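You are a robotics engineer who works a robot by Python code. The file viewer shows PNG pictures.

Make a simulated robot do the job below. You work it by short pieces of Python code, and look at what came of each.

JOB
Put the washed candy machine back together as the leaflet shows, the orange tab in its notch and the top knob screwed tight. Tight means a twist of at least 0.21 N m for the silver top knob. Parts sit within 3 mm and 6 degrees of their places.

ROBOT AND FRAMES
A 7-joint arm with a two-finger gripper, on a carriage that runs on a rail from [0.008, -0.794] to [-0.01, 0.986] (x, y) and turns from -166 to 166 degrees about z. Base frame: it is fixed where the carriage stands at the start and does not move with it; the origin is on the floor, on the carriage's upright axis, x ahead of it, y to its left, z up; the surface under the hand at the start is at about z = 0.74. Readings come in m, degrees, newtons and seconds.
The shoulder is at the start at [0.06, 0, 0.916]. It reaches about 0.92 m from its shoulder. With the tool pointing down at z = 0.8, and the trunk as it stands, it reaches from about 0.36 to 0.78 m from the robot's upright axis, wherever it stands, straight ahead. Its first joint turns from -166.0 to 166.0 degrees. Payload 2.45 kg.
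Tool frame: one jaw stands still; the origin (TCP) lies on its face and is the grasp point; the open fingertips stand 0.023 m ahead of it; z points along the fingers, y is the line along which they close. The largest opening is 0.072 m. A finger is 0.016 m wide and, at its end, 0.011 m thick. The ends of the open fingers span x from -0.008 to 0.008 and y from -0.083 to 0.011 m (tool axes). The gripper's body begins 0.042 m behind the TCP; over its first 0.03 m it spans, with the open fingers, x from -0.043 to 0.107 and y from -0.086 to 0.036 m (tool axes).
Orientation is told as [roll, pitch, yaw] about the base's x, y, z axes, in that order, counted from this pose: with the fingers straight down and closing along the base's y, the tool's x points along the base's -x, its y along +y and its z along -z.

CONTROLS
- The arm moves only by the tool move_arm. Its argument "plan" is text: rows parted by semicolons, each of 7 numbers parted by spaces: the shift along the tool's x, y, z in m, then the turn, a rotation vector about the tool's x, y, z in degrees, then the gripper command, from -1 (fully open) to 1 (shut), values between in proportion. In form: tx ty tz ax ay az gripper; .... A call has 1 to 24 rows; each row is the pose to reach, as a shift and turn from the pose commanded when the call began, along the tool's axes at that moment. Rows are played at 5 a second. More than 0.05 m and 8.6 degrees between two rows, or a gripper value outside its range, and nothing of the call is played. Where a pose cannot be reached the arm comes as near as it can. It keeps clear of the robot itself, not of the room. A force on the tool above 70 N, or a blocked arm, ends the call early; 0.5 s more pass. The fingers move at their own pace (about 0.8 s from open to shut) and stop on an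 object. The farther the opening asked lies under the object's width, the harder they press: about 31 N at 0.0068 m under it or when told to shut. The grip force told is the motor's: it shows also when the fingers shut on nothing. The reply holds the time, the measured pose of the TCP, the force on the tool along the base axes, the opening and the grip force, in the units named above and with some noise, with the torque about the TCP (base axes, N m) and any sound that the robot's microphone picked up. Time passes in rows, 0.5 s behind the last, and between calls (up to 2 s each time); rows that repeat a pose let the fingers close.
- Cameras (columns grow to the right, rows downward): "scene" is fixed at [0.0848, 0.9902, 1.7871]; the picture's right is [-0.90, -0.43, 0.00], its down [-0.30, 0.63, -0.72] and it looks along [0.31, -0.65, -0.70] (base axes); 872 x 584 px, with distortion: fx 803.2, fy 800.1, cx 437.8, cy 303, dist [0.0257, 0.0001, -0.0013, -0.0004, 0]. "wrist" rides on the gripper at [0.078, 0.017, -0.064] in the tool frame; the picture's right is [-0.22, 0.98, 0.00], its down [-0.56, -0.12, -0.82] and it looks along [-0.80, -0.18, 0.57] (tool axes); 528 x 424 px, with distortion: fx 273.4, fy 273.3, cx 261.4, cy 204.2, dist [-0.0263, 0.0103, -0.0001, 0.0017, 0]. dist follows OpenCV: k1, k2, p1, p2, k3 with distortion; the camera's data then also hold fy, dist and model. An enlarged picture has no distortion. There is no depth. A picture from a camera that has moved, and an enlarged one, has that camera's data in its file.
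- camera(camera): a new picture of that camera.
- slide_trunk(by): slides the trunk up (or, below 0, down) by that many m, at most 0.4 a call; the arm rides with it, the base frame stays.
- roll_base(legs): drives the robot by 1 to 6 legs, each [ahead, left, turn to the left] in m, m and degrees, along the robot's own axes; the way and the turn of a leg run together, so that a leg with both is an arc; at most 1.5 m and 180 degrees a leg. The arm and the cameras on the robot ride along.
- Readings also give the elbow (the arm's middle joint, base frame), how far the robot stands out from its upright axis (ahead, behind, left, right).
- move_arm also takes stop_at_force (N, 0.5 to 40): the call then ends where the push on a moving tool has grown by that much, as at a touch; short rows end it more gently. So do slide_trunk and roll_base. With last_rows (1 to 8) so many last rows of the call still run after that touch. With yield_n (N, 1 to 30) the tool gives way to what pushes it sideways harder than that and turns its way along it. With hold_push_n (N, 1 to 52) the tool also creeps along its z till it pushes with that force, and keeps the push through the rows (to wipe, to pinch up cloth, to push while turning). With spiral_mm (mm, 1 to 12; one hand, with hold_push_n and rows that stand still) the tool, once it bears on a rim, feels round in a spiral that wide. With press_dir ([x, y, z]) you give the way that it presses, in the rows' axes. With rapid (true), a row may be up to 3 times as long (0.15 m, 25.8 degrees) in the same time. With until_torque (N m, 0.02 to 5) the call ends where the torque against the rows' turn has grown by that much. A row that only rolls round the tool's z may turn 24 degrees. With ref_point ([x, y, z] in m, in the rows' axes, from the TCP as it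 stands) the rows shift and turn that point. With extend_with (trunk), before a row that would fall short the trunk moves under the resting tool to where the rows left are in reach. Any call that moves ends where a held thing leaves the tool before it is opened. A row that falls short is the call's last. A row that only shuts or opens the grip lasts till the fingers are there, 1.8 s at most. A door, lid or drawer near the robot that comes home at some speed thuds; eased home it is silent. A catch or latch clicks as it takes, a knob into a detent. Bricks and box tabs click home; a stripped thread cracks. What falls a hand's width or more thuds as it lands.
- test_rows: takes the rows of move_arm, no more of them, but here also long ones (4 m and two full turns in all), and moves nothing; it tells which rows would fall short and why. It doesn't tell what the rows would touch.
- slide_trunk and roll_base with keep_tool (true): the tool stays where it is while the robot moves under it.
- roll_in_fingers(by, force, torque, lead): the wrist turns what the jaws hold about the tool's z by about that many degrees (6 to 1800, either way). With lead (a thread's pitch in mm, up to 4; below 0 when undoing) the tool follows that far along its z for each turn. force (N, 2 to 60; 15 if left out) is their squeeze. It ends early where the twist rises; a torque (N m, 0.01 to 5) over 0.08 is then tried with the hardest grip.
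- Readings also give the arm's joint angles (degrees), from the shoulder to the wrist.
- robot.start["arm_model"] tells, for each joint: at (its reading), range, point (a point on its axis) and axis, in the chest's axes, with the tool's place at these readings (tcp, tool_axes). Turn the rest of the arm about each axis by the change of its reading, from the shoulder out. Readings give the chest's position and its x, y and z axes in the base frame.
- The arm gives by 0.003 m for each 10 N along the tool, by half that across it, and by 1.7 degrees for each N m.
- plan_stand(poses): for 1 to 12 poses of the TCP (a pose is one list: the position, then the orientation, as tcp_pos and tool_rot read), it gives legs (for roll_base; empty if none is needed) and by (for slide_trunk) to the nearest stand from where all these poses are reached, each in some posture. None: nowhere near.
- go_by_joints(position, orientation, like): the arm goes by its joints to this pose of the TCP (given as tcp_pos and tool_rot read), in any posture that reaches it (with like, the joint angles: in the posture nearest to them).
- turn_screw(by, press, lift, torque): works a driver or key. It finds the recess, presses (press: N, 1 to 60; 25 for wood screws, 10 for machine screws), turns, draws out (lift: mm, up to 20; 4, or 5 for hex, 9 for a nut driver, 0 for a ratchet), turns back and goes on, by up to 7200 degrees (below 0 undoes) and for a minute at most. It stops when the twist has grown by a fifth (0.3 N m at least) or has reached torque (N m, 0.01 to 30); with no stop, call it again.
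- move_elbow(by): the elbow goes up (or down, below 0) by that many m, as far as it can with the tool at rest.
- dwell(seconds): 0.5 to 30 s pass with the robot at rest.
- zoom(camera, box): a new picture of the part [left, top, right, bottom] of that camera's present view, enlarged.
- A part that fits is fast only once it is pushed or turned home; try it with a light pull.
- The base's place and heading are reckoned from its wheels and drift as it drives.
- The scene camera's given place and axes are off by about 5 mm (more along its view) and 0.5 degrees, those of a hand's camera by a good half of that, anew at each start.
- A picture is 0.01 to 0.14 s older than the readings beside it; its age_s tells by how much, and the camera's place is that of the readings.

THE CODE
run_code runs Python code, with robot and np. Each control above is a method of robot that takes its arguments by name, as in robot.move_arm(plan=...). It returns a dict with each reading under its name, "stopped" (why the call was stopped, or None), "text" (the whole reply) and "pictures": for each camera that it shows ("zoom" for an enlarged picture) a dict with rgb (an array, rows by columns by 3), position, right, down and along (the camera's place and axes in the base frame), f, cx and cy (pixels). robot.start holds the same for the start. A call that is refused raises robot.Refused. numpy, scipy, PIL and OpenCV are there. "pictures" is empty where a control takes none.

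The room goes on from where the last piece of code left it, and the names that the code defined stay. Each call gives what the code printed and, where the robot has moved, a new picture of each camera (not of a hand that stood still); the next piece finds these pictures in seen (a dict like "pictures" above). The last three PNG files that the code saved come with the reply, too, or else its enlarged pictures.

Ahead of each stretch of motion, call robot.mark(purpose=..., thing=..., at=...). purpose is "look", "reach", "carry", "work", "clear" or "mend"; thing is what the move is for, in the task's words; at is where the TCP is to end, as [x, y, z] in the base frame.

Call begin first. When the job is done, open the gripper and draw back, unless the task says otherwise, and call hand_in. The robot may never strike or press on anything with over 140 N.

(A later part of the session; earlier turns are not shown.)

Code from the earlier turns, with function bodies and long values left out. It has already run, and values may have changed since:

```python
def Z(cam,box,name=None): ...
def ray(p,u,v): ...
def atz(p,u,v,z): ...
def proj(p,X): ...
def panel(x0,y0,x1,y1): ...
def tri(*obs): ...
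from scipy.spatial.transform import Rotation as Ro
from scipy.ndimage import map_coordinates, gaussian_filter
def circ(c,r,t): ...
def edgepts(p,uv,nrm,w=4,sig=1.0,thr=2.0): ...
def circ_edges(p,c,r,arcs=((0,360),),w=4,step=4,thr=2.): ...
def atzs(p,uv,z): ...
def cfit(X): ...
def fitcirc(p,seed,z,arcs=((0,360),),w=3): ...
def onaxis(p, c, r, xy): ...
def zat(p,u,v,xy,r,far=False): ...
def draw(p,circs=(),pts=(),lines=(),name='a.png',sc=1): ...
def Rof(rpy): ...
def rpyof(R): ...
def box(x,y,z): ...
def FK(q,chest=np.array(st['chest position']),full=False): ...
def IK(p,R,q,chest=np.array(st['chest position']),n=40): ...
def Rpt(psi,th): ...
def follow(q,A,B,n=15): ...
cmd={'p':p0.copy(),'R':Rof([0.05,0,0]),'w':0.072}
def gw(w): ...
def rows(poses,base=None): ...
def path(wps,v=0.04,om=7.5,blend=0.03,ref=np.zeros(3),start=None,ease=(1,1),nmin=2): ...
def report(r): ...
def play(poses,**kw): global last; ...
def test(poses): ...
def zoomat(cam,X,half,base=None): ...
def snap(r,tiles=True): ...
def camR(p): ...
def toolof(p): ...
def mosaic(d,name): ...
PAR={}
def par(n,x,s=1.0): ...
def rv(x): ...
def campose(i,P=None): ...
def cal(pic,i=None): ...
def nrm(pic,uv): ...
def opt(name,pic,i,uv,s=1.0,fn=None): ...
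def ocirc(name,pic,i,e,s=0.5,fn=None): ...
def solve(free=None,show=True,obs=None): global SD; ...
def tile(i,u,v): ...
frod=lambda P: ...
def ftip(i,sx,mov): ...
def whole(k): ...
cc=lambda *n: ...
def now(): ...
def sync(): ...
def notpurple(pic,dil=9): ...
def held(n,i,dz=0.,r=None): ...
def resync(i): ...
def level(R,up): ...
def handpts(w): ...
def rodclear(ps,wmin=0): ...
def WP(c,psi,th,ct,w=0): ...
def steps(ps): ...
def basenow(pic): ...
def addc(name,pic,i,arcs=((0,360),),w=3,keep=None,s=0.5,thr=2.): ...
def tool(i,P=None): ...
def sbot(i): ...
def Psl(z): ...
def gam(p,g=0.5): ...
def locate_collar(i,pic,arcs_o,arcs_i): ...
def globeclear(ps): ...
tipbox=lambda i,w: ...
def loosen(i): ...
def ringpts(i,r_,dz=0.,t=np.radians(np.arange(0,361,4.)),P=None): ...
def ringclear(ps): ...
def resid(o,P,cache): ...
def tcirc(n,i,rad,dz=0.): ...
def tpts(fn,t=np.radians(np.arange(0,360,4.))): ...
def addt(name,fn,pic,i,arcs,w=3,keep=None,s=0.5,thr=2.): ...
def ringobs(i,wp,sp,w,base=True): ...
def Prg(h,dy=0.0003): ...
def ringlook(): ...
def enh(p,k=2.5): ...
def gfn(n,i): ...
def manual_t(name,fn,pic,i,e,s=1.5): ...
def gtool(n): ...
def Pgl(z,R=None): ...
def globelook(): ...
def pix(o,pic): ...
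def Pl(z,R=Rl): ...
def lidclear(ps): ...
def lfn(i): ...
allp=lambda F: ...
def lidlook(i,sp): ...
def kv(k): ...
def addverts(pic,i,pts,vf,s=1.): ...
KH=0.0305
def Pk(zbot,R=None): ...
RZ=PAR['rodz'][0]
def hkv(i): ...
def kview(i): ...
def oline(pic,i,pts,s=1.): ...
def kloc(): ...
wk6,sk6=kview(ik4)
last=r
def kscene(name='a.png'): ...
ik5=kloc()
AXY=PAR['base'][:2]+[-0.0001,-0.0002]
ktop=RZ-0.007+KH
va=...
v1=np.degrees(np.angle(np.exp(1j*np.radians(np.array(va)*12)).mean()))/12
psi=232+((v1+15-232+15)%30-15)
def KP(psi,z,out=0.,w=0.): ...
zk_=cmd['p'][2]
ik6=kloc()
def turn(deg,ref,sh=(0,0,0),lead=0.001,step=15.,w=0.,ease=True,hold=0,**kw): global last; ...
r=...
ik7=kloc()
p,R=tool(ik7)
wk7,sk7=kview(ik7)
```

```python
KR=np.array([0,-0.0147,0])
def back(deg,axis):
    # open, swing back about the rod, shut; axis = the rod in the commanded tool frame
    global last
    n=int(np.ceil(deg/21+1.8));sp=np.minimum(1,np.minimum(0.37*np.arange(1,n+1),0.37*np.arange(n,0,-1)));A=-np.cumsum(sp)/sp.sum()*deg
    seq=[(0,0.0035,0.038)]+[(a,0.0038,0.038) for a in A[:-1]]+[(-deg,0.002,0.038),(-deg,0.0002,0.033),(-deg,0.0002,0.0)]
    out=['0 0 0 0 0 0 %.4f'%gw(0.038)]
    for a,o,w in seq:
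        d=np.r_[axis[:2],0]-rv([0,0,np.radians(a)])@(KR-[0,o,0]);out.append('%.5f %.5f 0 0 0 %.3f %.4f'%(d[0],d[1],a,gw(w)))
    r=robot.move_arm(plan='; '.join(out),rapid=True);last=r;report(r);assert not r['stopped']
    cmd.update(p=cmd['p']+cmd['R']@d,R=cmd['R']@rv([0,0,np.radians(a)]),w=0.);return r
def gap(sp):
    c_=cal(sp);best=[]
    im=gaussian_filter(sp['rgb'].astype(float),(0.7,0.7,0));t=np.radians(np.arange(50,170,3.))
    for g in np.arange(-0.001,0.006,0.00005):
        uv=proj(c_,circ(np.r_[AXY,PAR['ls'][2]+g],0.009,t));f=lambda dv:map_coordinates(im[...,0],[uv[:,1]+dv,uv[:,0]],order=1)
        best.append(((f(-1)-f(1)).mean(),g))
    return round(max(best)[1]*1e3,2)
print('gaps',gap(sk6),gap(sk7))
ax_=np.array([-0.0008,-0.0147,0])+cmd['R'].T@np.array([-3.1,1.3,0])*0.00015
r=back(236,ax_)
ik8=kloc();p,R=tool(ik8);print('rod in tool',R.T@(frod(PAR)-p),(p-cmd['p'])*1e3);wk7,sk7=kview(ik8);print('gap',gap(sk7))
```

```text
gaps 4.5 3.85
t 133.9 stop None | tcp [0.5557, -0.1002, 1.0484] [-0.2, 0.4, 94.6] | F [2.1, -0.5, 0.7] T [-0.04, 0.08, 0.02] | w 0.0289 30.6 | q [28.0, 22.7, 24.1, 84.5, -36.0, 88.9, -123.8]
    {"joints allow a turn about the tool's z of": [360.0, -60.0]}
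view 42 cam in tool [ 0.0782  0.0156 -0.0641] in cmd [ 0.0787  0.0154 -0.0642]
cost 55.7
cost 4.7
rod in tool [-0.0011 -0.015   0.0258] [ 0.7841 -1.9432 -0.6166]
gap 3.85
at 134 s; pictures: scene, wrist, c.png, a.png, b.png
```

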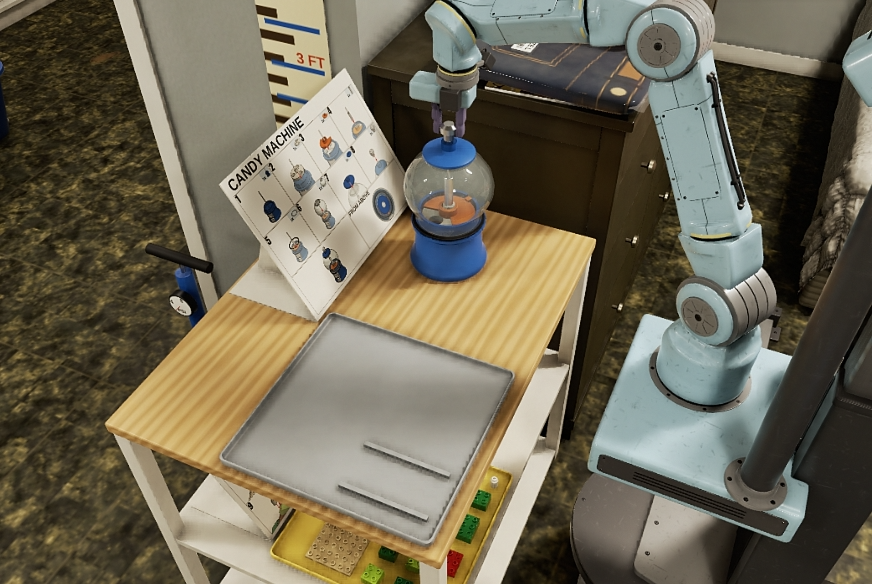

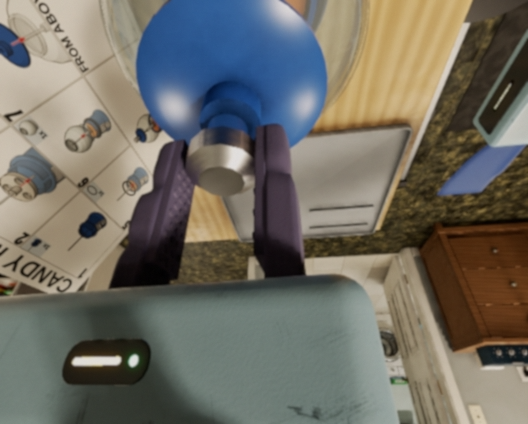

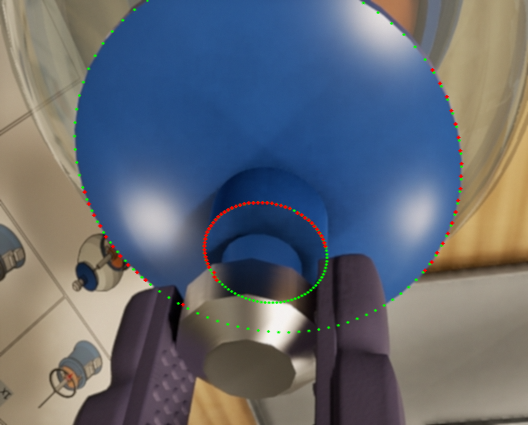

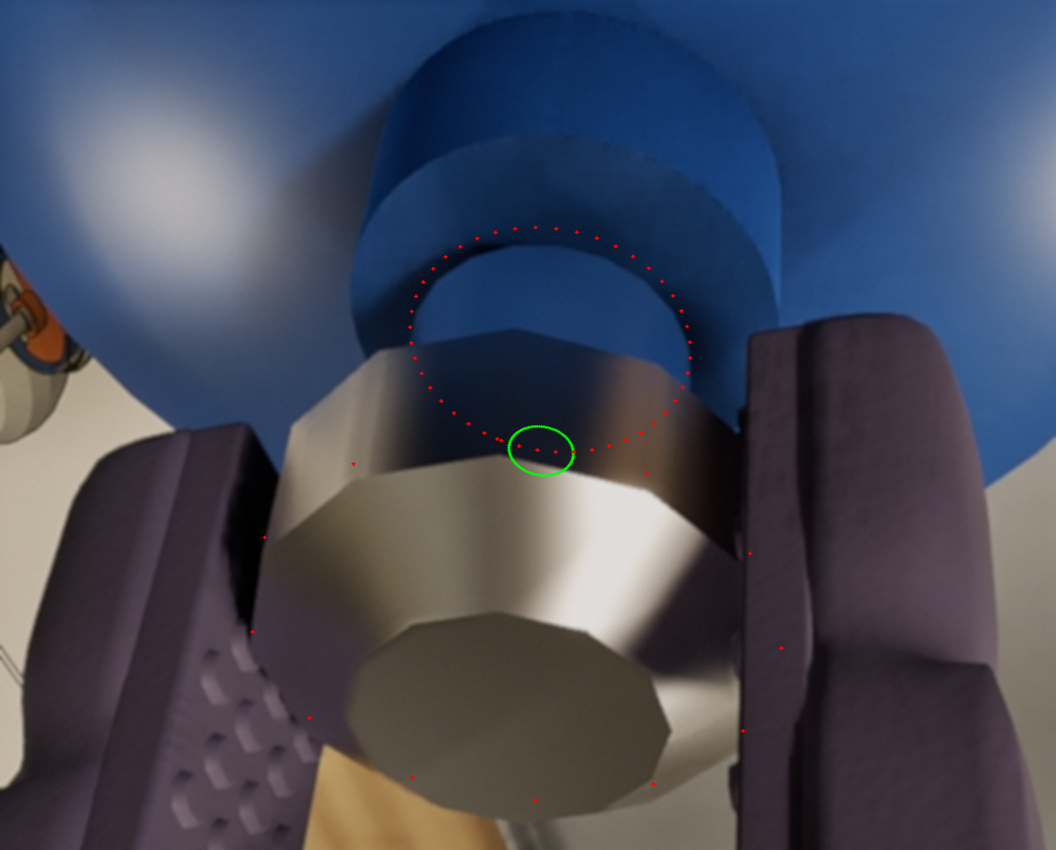

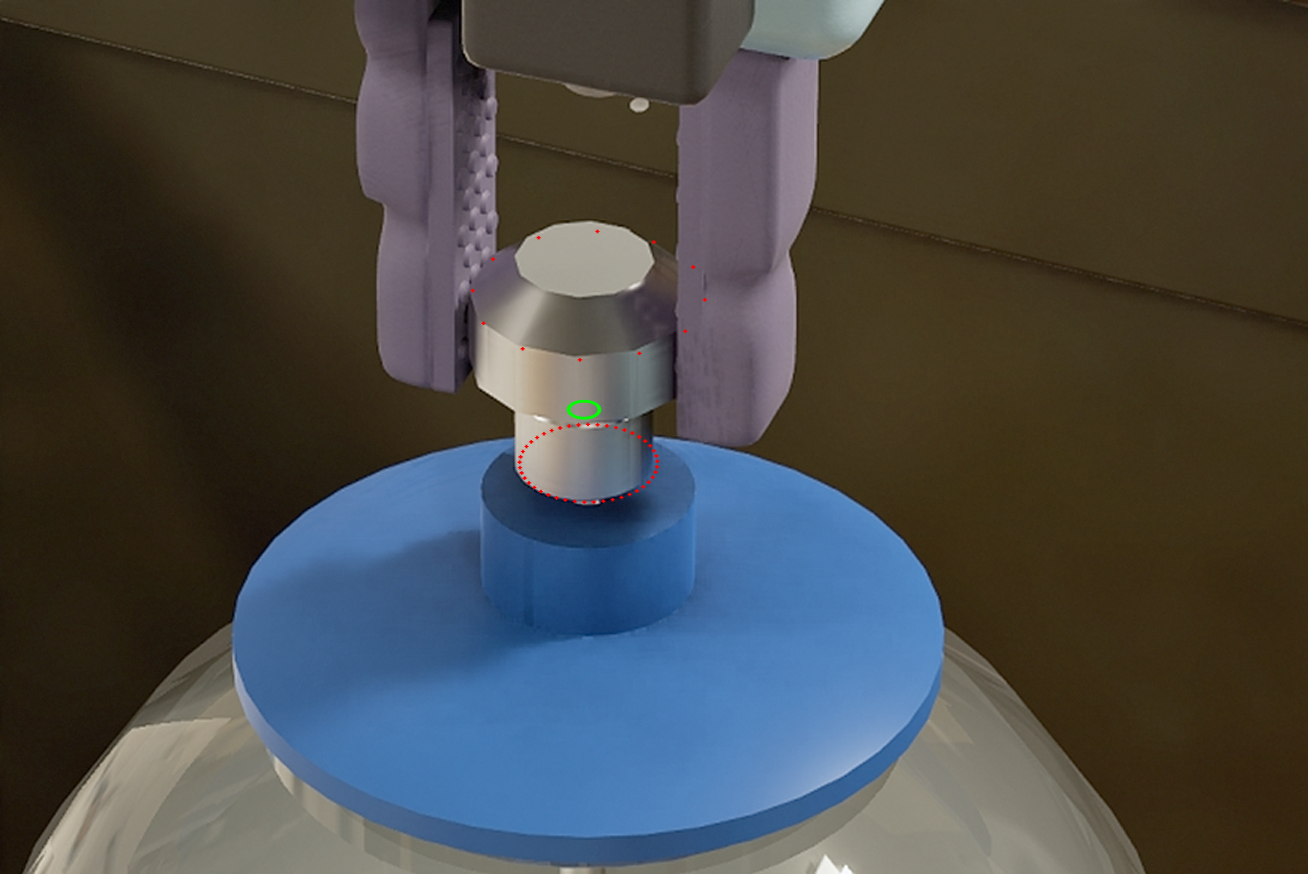

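```python
def stroke(deg,i,step=13.,**kw):
    p,R=tool(i);ref=np.array([(R.T@(frod(PAR)-p))[0],-0.0147,0])
    sh=cmd['R'].T@np.array(last['wrist_force'])*np.array([1,1,1.5])*0.00012
    return turn(deg,ref,sh,step=step,**kw),ref
r,ref=stroke(270,ik8,rapid=True,until_torque=0.18)
assert not r['stopped']
r=back(270,ref+cmd['R'].T@np.array(r['wrist_force'])*0.00008)
ik8=kloc();p,R=tool(ik8);print('rod in tool',R.T@(frod(PAR)-p),(p-cmd['p'])*1e3);wk7,sk7=kview(ik8);print('gap',gap(sk7))
```

```text
t 139.6 stop None | tcp [0.5731, -0.1117, 1.0471] [0.1, -0.1, -175.2] | F [-1.8, -0.9, 0.5] T [0.03, 0.02, 0.06] | w 0.0281 31.3 | q [-6.8, 26.5, -29.5, 80.0, -14.5, 91.9, 124.9]
    {"joints allow a turn about the tool's z of": [130.0, -320.0]}
   F tool [-1.9  0.7 -0.5] twist 0.032 meas-cmd [ 1.1 -0.1 -1.1]
t 144.3 stop None | tcp [0.5565, -0.0994, 1.0471] [-0.1, 0.1, 94.6] | F [0.0, -0.2, 0.3] T [0.03, -0.03, 0.03] | w 0.0281 30.7 | q [29.6, 23.1, 26.5, 84.5, -36.8, 89.1, -123.0]
    {"joints allow a turn about the tool's z of": [360.0, -60.0]}
view 43 cam in tool [ 0.0787  0.0167 -0.0643] in cmd [ 0.0797  0.0155 -0.0633]
cost 42.3
cost 6.2
rod in tool [ 0.0003 -0.0149  0.0251] [ 0.9372 -1.5791 -0.7036]
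gap 3.1
at 144 s; pictures: scene, wrist, c.png, a.png, b.png
```

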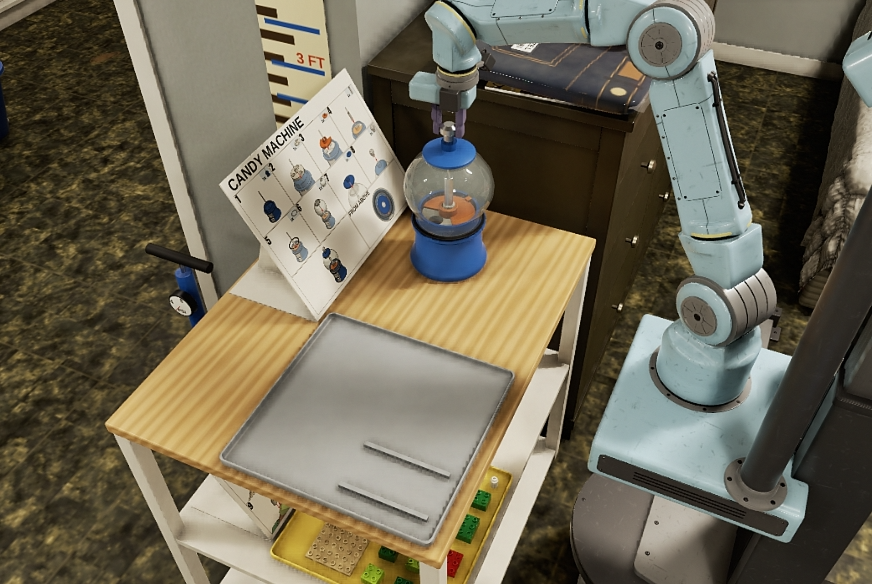

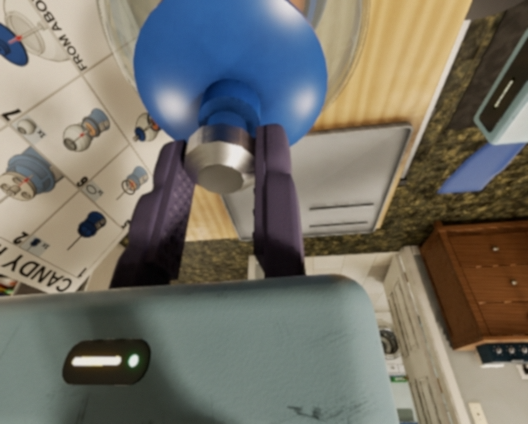

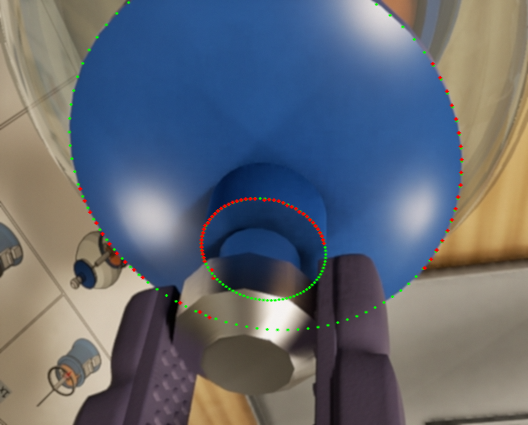

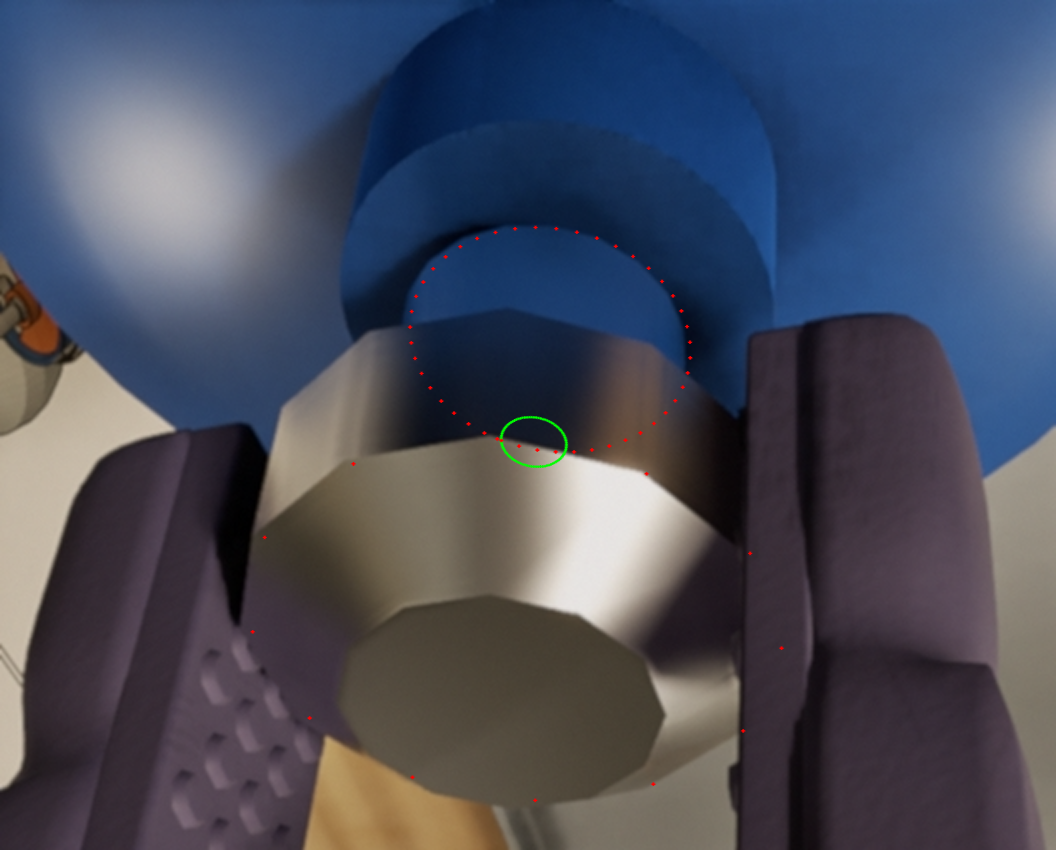

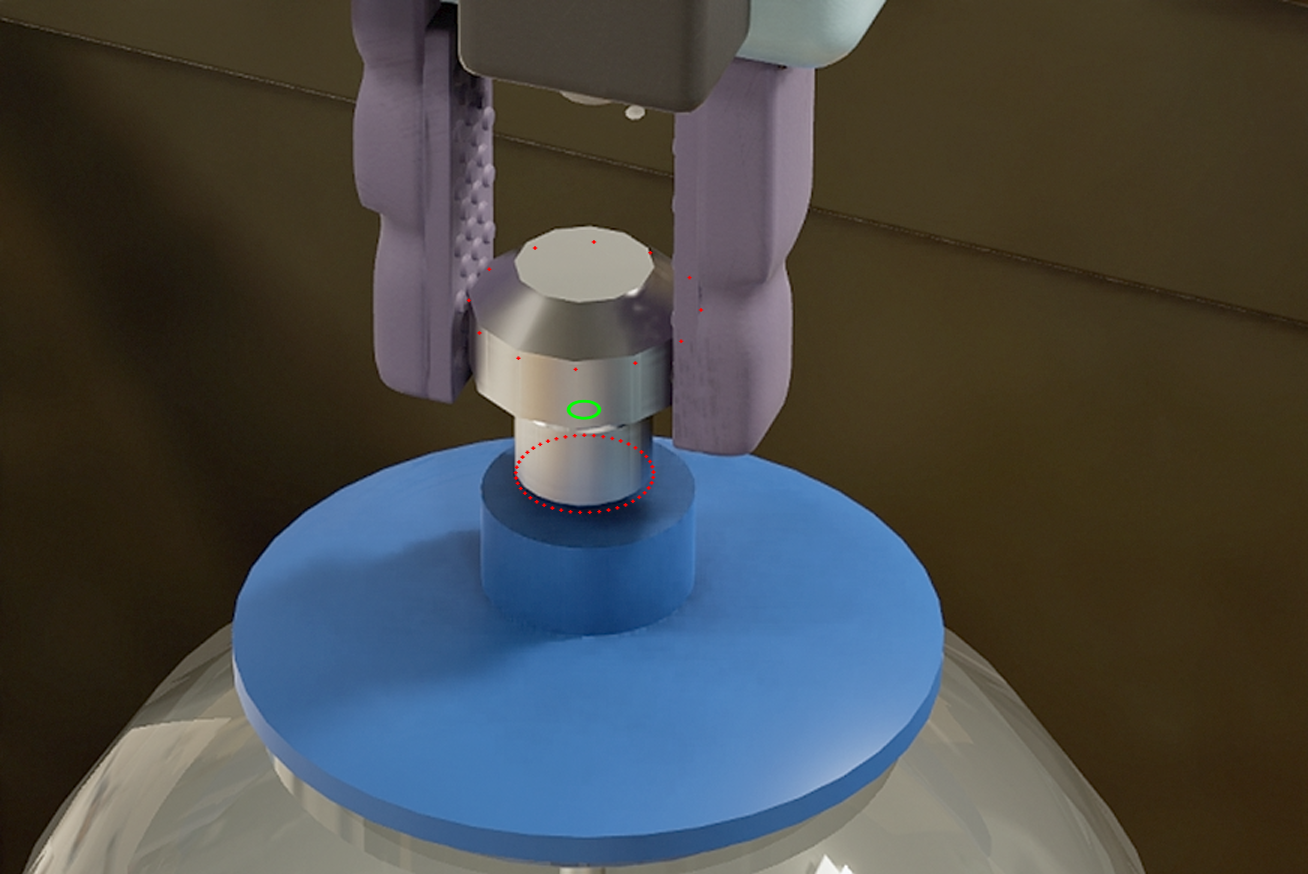

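```python
for n in range(3):
    r,ref=stroke(270,ik8,rapid=True,until_torque=0.16)
    if r['stopped']:print(r['text']);break
    r=back(270,ref+cmd['R'].T@np.array(r['wrist_force'])*0.00008)
    ik8=kloc();p,R=tool(ik8);q_=R.T@(frod(PAR)-p);wk7,sk7=kview(ik8);g_=gap(sk7);print('rod in tool',q_,'gap',g_)
    if abs(q_[0])>0.0025 or np.linalg.norm(r['wrist_force'])>7 or g_<1.35:break
```

```text
t 149.7 stop None | tcp [0.5709, -0.1118, 1.0471] [0.2, -0.5, -175.3] | F [-1.9, 1.0, -0.3] T [0.27, 0.14, 0.07] | w 0.0281 30.5 | q [-6.5, 26.4, -29.0, 80.3, -14.7, 91.8, 125.1]
    {"joints allow a turn about the tool's z of": [130.0, -320.0]}
   F tool [-1.8 -1.2  0.3] twist 0.043 meas-cmd [ 0.6  0.3 -0.4]
t 154.1 stop None | tcp [0.5565, -0.0995, 1.046] [0.0, 0.4, 94.6] | F [1.4, -0.8, 0.7] T [-0.06, -0.06, -0.02] | w 0.0281 31.0 | q [29.6, 23.1, 26.6, 84.7, -37.0, 88.8, -122.8]
    {"joints allow a turn about the tool's z of": [360.0, -60.0]}
view 44 cam in tool [ 0.079   0.0163 -0.064 ] in cmd [ 0.0795  0.0146 -0.063 ]
cost 90.9
cost 7.2
rod in tool [ 0.0002 -0.0149  0.0237] gap 2.35
t 160.7 stop None | tcp [0.5714, -0.1122, 1.0457] [0.3, -0.4, -175.3] | F [-2.4, -0.7, 1.1] T [0.25, 0.08, 0.07] | w 0.0287 30.9 | q [-6.5, 26.3, -28.8, 80.4, -14.8, 91.5, 125.4]
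    {"joints allow a turn about the tool's z of": [130.0, -320.0]}
   F tool [-2.5  0.5 -1.1] twist 0.034 meas-cmd [ 1.1  0.1 -1.2]
t 165.0 stop None | tcp [0.5568, -0.0992, 1.0465] [-0.3, 0.2, 94.9] | F [2.4, 0.3, 0.2] T [-0.02, -0.02, 0.03] | w 0.0287 31.1 | q [29.8, 23.0, 26.6, 84.9, -36.7, 88.5, -123.0]
    {"joints allow a turn about the tool's z of": [360.0, -60.0]}
view 45 cam in tool [ 0.0789  0.0175 -0.0641] in cmd [ 0.0792  0.0152 -0.0639]
cost 46.2
cost 6.6
rod in tool [-0.0003 -0.0149  0.024 ] gap 1.55
t 170.0 stop None | tcp [0.5717, -0.1129, 1.0458] [0.2, -0.1, -175.6] | F [1.6, 0.4, 0.6] T [0.25, 0.05, 0.02] | w 0.0283 31.2 | q [-6.6, 26.3, -29.0, 80.4, -14.6, 91.6, 125.5]
    {"joints allow a turn about the tool's z of": [130.0, -320.0]}
   F tool [ 1.6 -0.3 -0.6] twist 0.044 meas-cmd [ 1.1 -0.9 -0.4]
t 174.3 stop None | tcp [0.5565, -0.0995, 1.046] [0.2, 0.4, 95.0] | F [3.2, 0.9, 1.1] T [-0.02, 0.02, 0.02] | w 0.0287 31.1 | q [29.8, 23.2, 26.8, 84.6, -37.2, 89.2, -123.3]
    {"joints allow a turn about the tool's z of": [360.0, -60.0]}
view 46 cam in tool [ 0.078   0.0164 -0.0631] in cmd [ 0.0787  0.014  -0.0635]
cost 69.3
cost 6.8
rod in tool [ 0.0001 -0.0149  0.0233] gap 0.85
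at 174 s; pictures: scene, wrist, c.png, a.png, b.png
```

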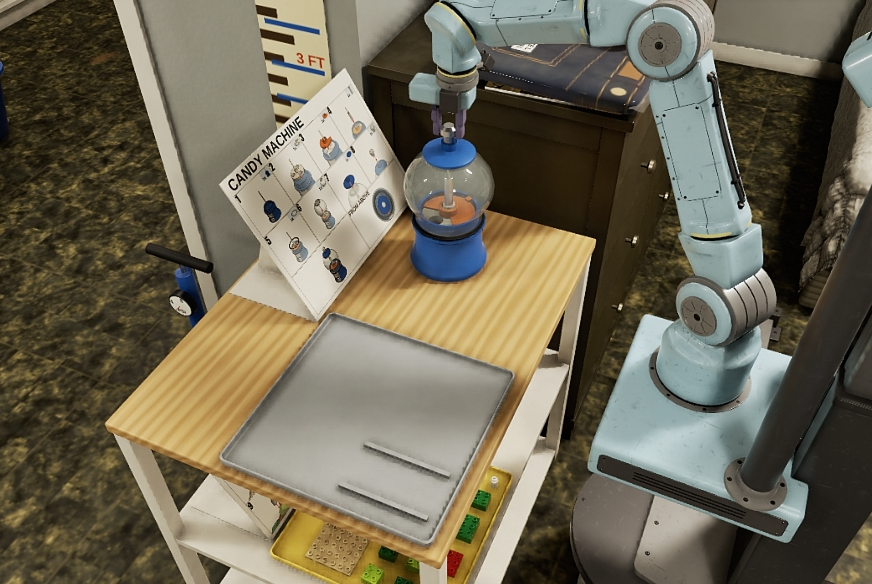

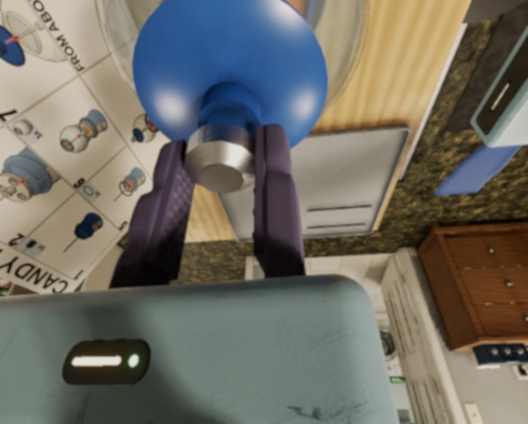

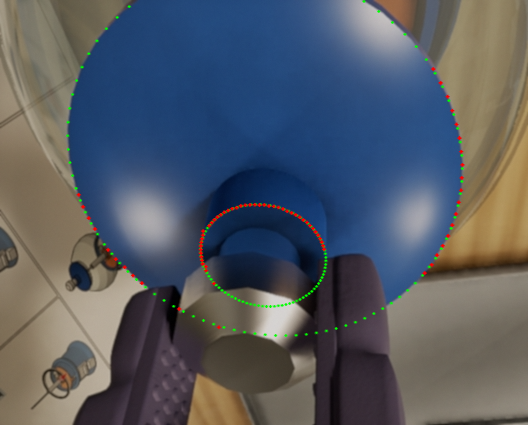

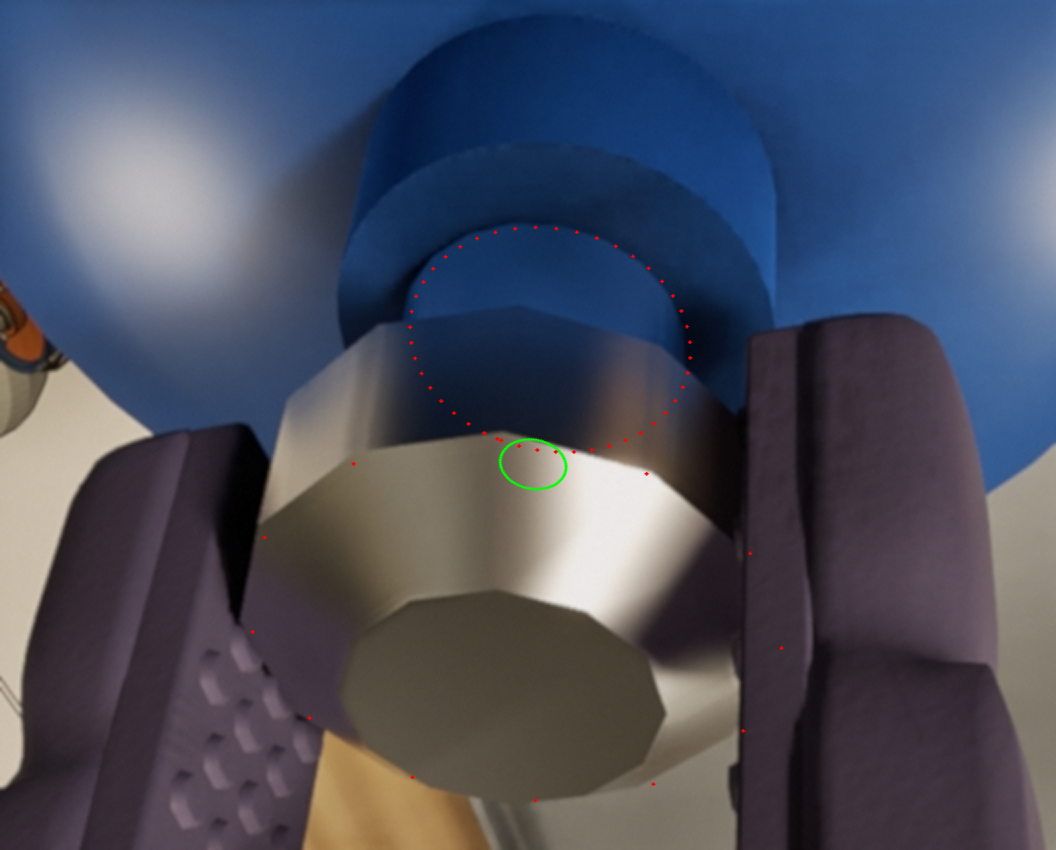

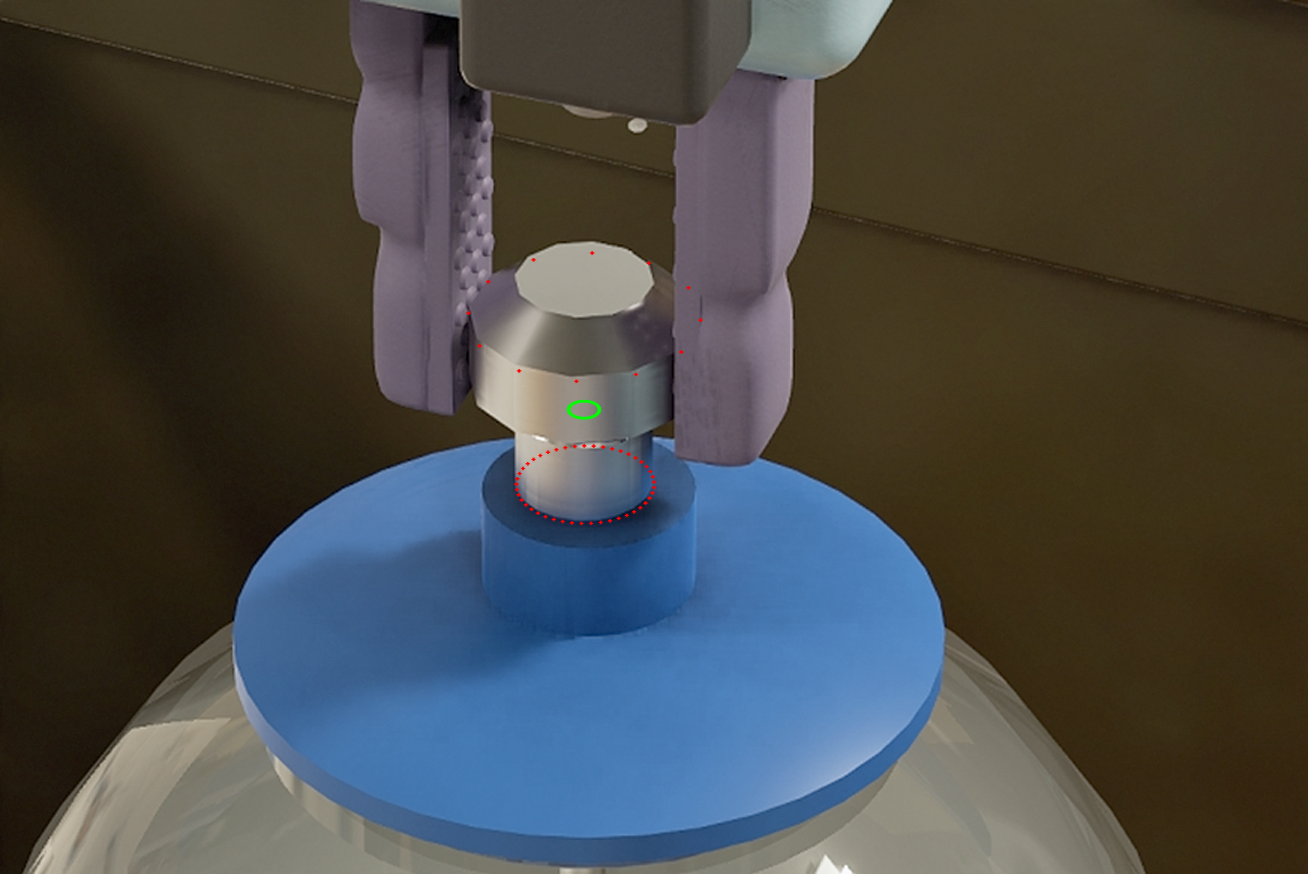

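```python
import inspect
robot.mark(purpose='work',thing='silver top knob',at=[0.585,-0.098,1.0455])
r,ref=stroke(180,ik8,step=8.3,ease=False,until_torque=0.12)
print(r['text']);print(ref)
pic=zoomat('scene',frod(PAR),33);print(gap(pic))
```

```text
t 178.3 stop stopped in row 17: the torque grew by the amount asked; the commanded pose is now the measured one | tcp [0.5808, -0.0867, 1.0442] [-0.2, -0.1, -37.1] | F [-1.1, -0.6, -0.1] T [0.0, -0.01, -0.09] | w 0.0287 30.8 | q [10.0, 24.6, 0.8, 79.7, -27.2, 90.3, 1.3]
    {"joints allow a turn about the tool's z of": [270.0, -190.0], 'stopped in row 17': 'the torque grew by the amount asked; the commanded pose is now the measured one'}
turned 131.96953507800745
   F tool [ 0.5 -1.1  0.1] twist -0.083 meas-cmd [ 2.5 -1.  -1.8]
time: 178.3
tcp_pos: [0.5808, -0.0867, 1.0442]
tool_rot: [-0.2, -0.1, -37.1]
wrist_force: [-1.1, -0.6, -0.1]
wrist_torque: [0.0, -0.01, -0.09]
width: 0.0287
gripper_force: 30.8
joint angles: [10.0, 24.6, 0.8, 79.7, -27.2, 90.3, 1.3]
elbow: [0.2588, -0.0338, 1.2684]
joints allow a turn about the tool's z of: [270.0, -190.0]
trunk travel left (down, up): [-0.4, 0.19]
robot x, y, heading: [0.0003, 0.0017, -0.1]
stands out: [0.643, 0.228, 1.198, 1.005]
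chest position: [-0.0004, -0.0012, 0.9164]
chest axes: [[1.0, 0.0, 0.0], [0.0, 1.0, 0.0], [0.0, 0.0, 1.0]]
stopped in row 17: the torque grew by the amount asked; the commanded pose is now the measured one
[ 0.0001 -0.0147  0.    ]
0.55
at 178 s; pictures: scene, wrist, 525_zoom.png
```

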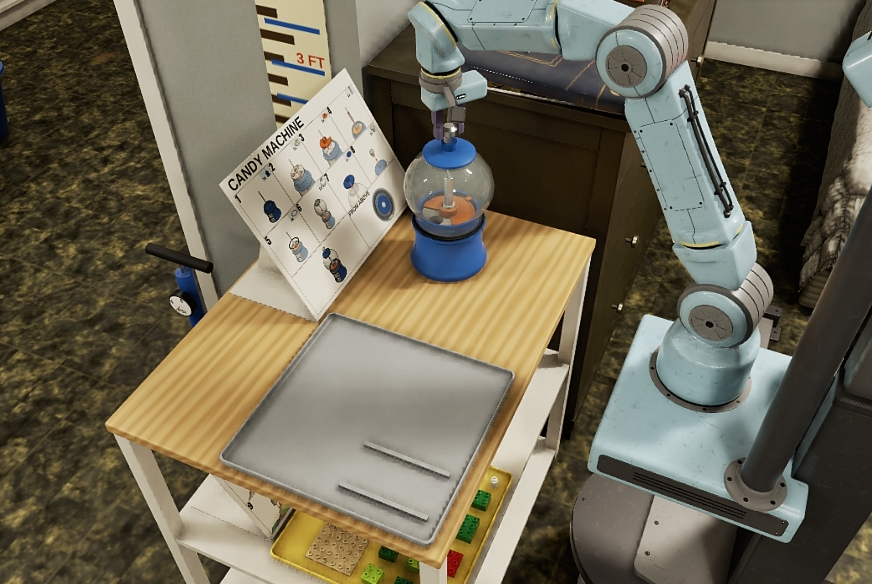

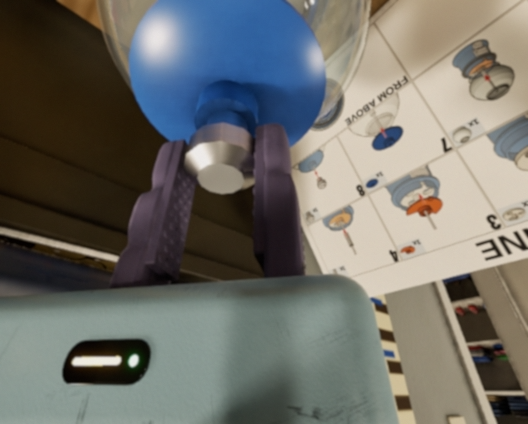

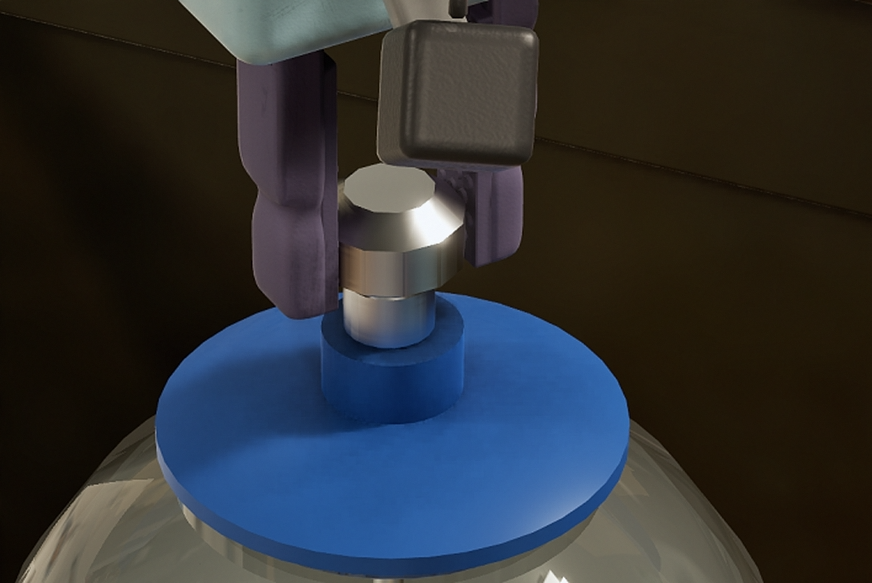

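```python
r=turn(20,ref,step=2.0,ease=False,hold=2,until_torque=0.37)
print(r['text'])
pic=zoomat('scene',frod(PAR),33);print(gap(pic))
```

```text
t 183.0 stop None | tcp [0.5836, -0.0899, 1.0463] [-0.1, -0.1, -56.4] | F [0.4, -1.4, -0.1] T [-0.09, -0.01, 0.22] | w 0.0284 31.3 | q [7.6, 25.2, -3.4, 78.8, -25.7, 90.8, 18.6]
    {'mean force': [0.97, -1.2, -0.29], "joints allow a turn about the tool's z of": [250.0, -210.0]}
   F tool [-1.4 -0.4  0.1] twist 0.199 meas-cmd [ 1.8 -0.4  0.3]
time: 183.0
tcp_pos: [0.5836, -0.0899, 1.0463]
tool_rot: [-0.1, -0.1, -56.4]
wrist_force: [0.4, -1.4, -0.1]
mean force: [0.97, -1.2, -0.29]
wrist_torque: [-0.09, -0.01, 0.22]
width: 0.0284
gripper_force: 31.3
joint angles: [7.6, 25.2, -3.4, 78.8, -25.7, 90.8, 18.6]
elbow: [0.267, -0.03, 1.2695]
joints allow a turn about the tool's z of: [250.0, -210.0]
trunk travel left (down, up): [-0.4, 0.19]
robot x, y, heading: [0.0003, 0.0017, -0.1]
stands out: [0.647, 0.228, 1.198, 1.005]
chest position: [-0.0002, -0.0013, 0.9164]
chest axes: [[1.0, 0.0, -0.0002], [0.0, 1.0, 0.0001], [0.0002, -0.0001, 1.0]]
0.5
at 183 s; pictures: scene, wrist, 528_zoom.png
```

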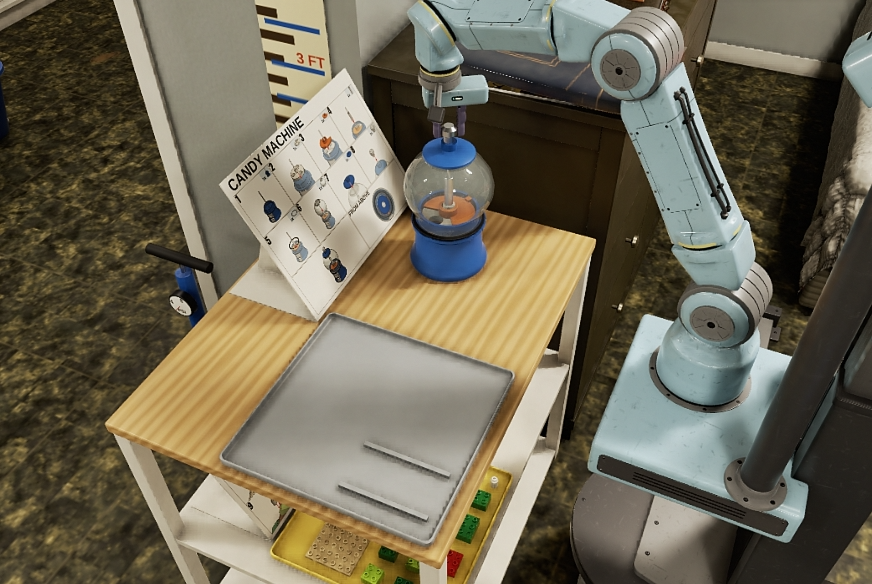

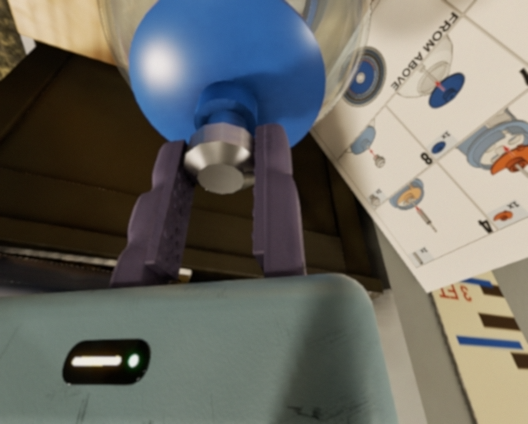

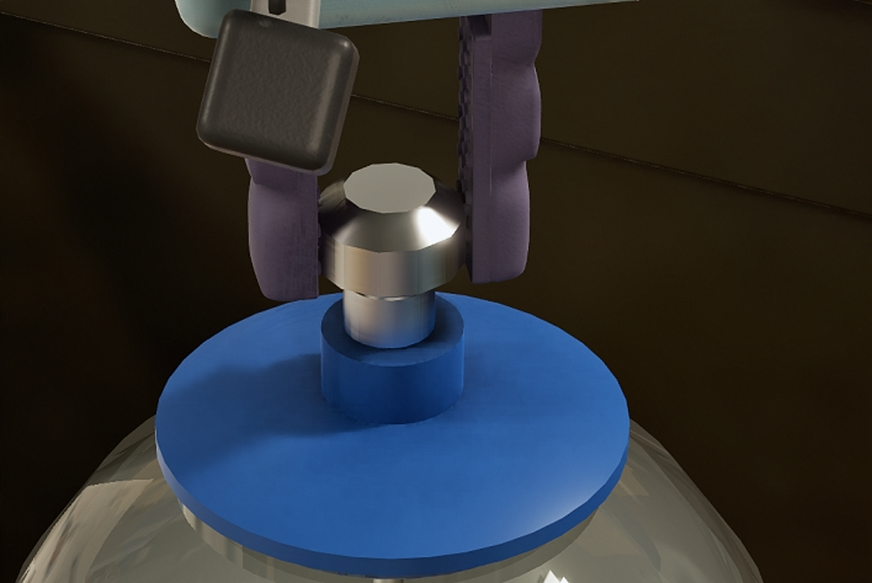

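```python
p1=Z('scene',[375,180,525,290])
p2=Z('wrist',[160,90,300,202])
```

```text
at 183 s; pictures: 530_zoom.png, 531_zoom.png
```

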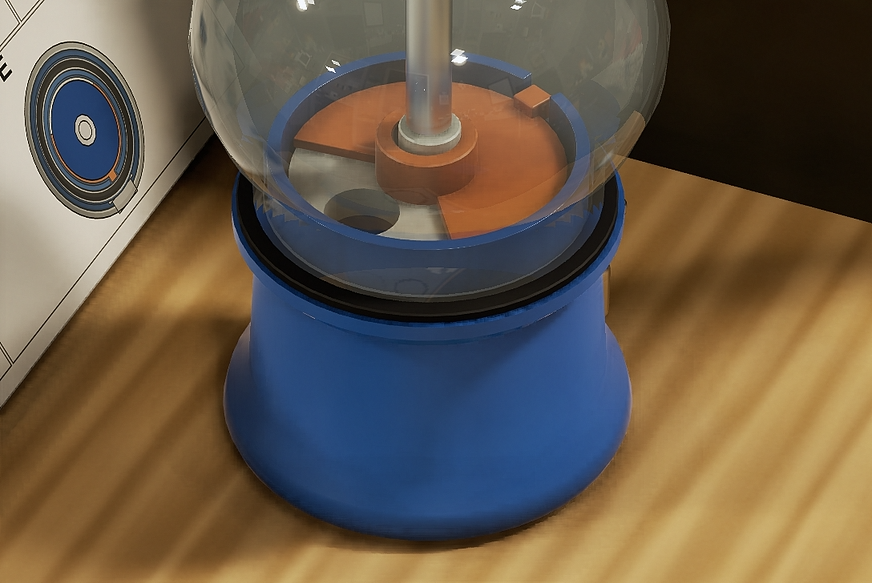

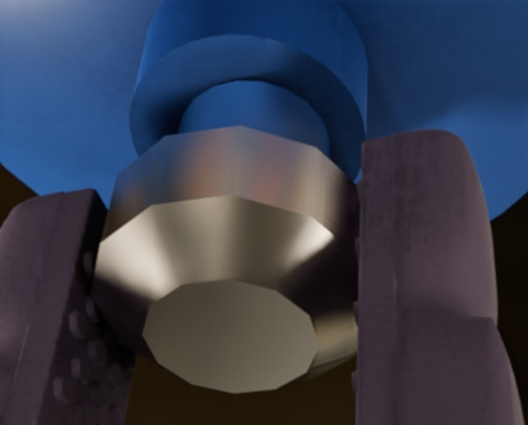

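```python
import glob,os
from PIL import Image
print(os.getcwd(), sorted(glob.glob('*'))[-20:])
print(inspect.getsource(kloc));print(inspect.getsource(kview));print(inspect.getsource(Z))
w0,s0=kview(ik8)
print(w0['rgb'].shape,s0['rgb'].shape)
Image.fromarray(w0['rgb']).save('w0.png')
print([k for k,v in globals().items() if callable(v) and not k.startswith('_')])
```

```text
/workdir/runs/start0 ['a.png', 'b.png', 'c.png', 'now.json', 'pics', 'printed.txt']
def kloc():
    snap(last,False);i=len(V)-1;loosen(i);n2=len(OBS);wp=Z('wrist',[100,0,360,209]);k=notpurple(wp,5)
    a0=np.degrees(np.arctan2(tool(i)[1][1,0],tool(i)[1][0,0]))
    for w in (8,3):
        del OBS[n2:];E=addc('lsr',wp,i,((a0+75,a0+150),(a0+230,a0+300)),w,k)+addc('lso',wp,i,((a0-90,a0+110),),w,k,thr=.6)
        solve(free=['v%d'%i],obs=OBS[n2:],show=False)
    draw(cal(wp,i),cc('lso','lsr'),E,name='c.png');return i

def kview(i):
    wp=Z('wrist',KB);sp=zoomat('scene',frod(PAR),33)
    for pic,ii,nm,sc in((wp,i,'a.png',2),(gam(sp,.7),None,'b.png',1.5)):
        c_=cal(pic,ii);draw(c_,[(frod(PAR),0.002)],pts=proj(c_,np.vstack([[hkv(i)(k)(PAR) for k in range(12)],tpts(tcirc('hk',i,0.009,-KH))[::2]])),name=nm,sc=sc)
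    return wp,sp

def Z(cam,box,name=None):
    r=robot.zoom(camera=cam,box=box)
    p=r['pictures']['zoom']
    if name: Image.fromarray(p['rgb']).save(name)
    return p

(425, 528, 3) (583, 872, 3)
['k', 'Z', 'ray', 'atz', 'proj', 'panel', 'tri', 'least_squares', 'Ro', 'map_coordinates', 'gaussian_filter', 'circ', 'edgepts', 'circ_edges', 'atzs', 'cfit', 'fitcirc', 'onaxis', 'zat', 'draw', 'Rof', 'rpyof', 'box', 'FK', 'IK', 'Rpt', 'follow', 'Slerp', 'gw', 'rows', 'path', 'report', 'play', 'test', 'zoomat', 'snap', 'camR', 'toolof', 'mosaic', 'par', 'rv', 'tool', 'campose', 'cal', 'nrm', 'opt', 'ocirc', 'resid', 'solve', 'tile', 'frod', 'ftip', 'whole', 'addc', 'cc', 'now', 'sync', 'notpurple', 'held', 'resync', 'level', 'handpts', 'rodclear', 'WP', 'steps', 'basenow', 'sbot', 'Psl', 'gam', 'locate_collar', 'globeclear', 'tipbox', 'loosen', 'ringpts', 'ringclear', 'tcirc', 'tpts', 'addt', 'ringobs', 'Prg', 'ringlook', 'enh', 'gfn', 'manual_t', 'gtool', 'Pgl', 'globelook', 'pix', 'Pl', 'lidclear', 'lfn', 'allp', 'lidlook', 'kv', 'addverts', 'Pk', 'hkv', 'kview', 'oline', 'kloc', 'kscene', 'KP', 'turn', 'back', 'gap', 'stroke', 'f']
at 183 s; pictures: a.png, b.png, w0.png
```

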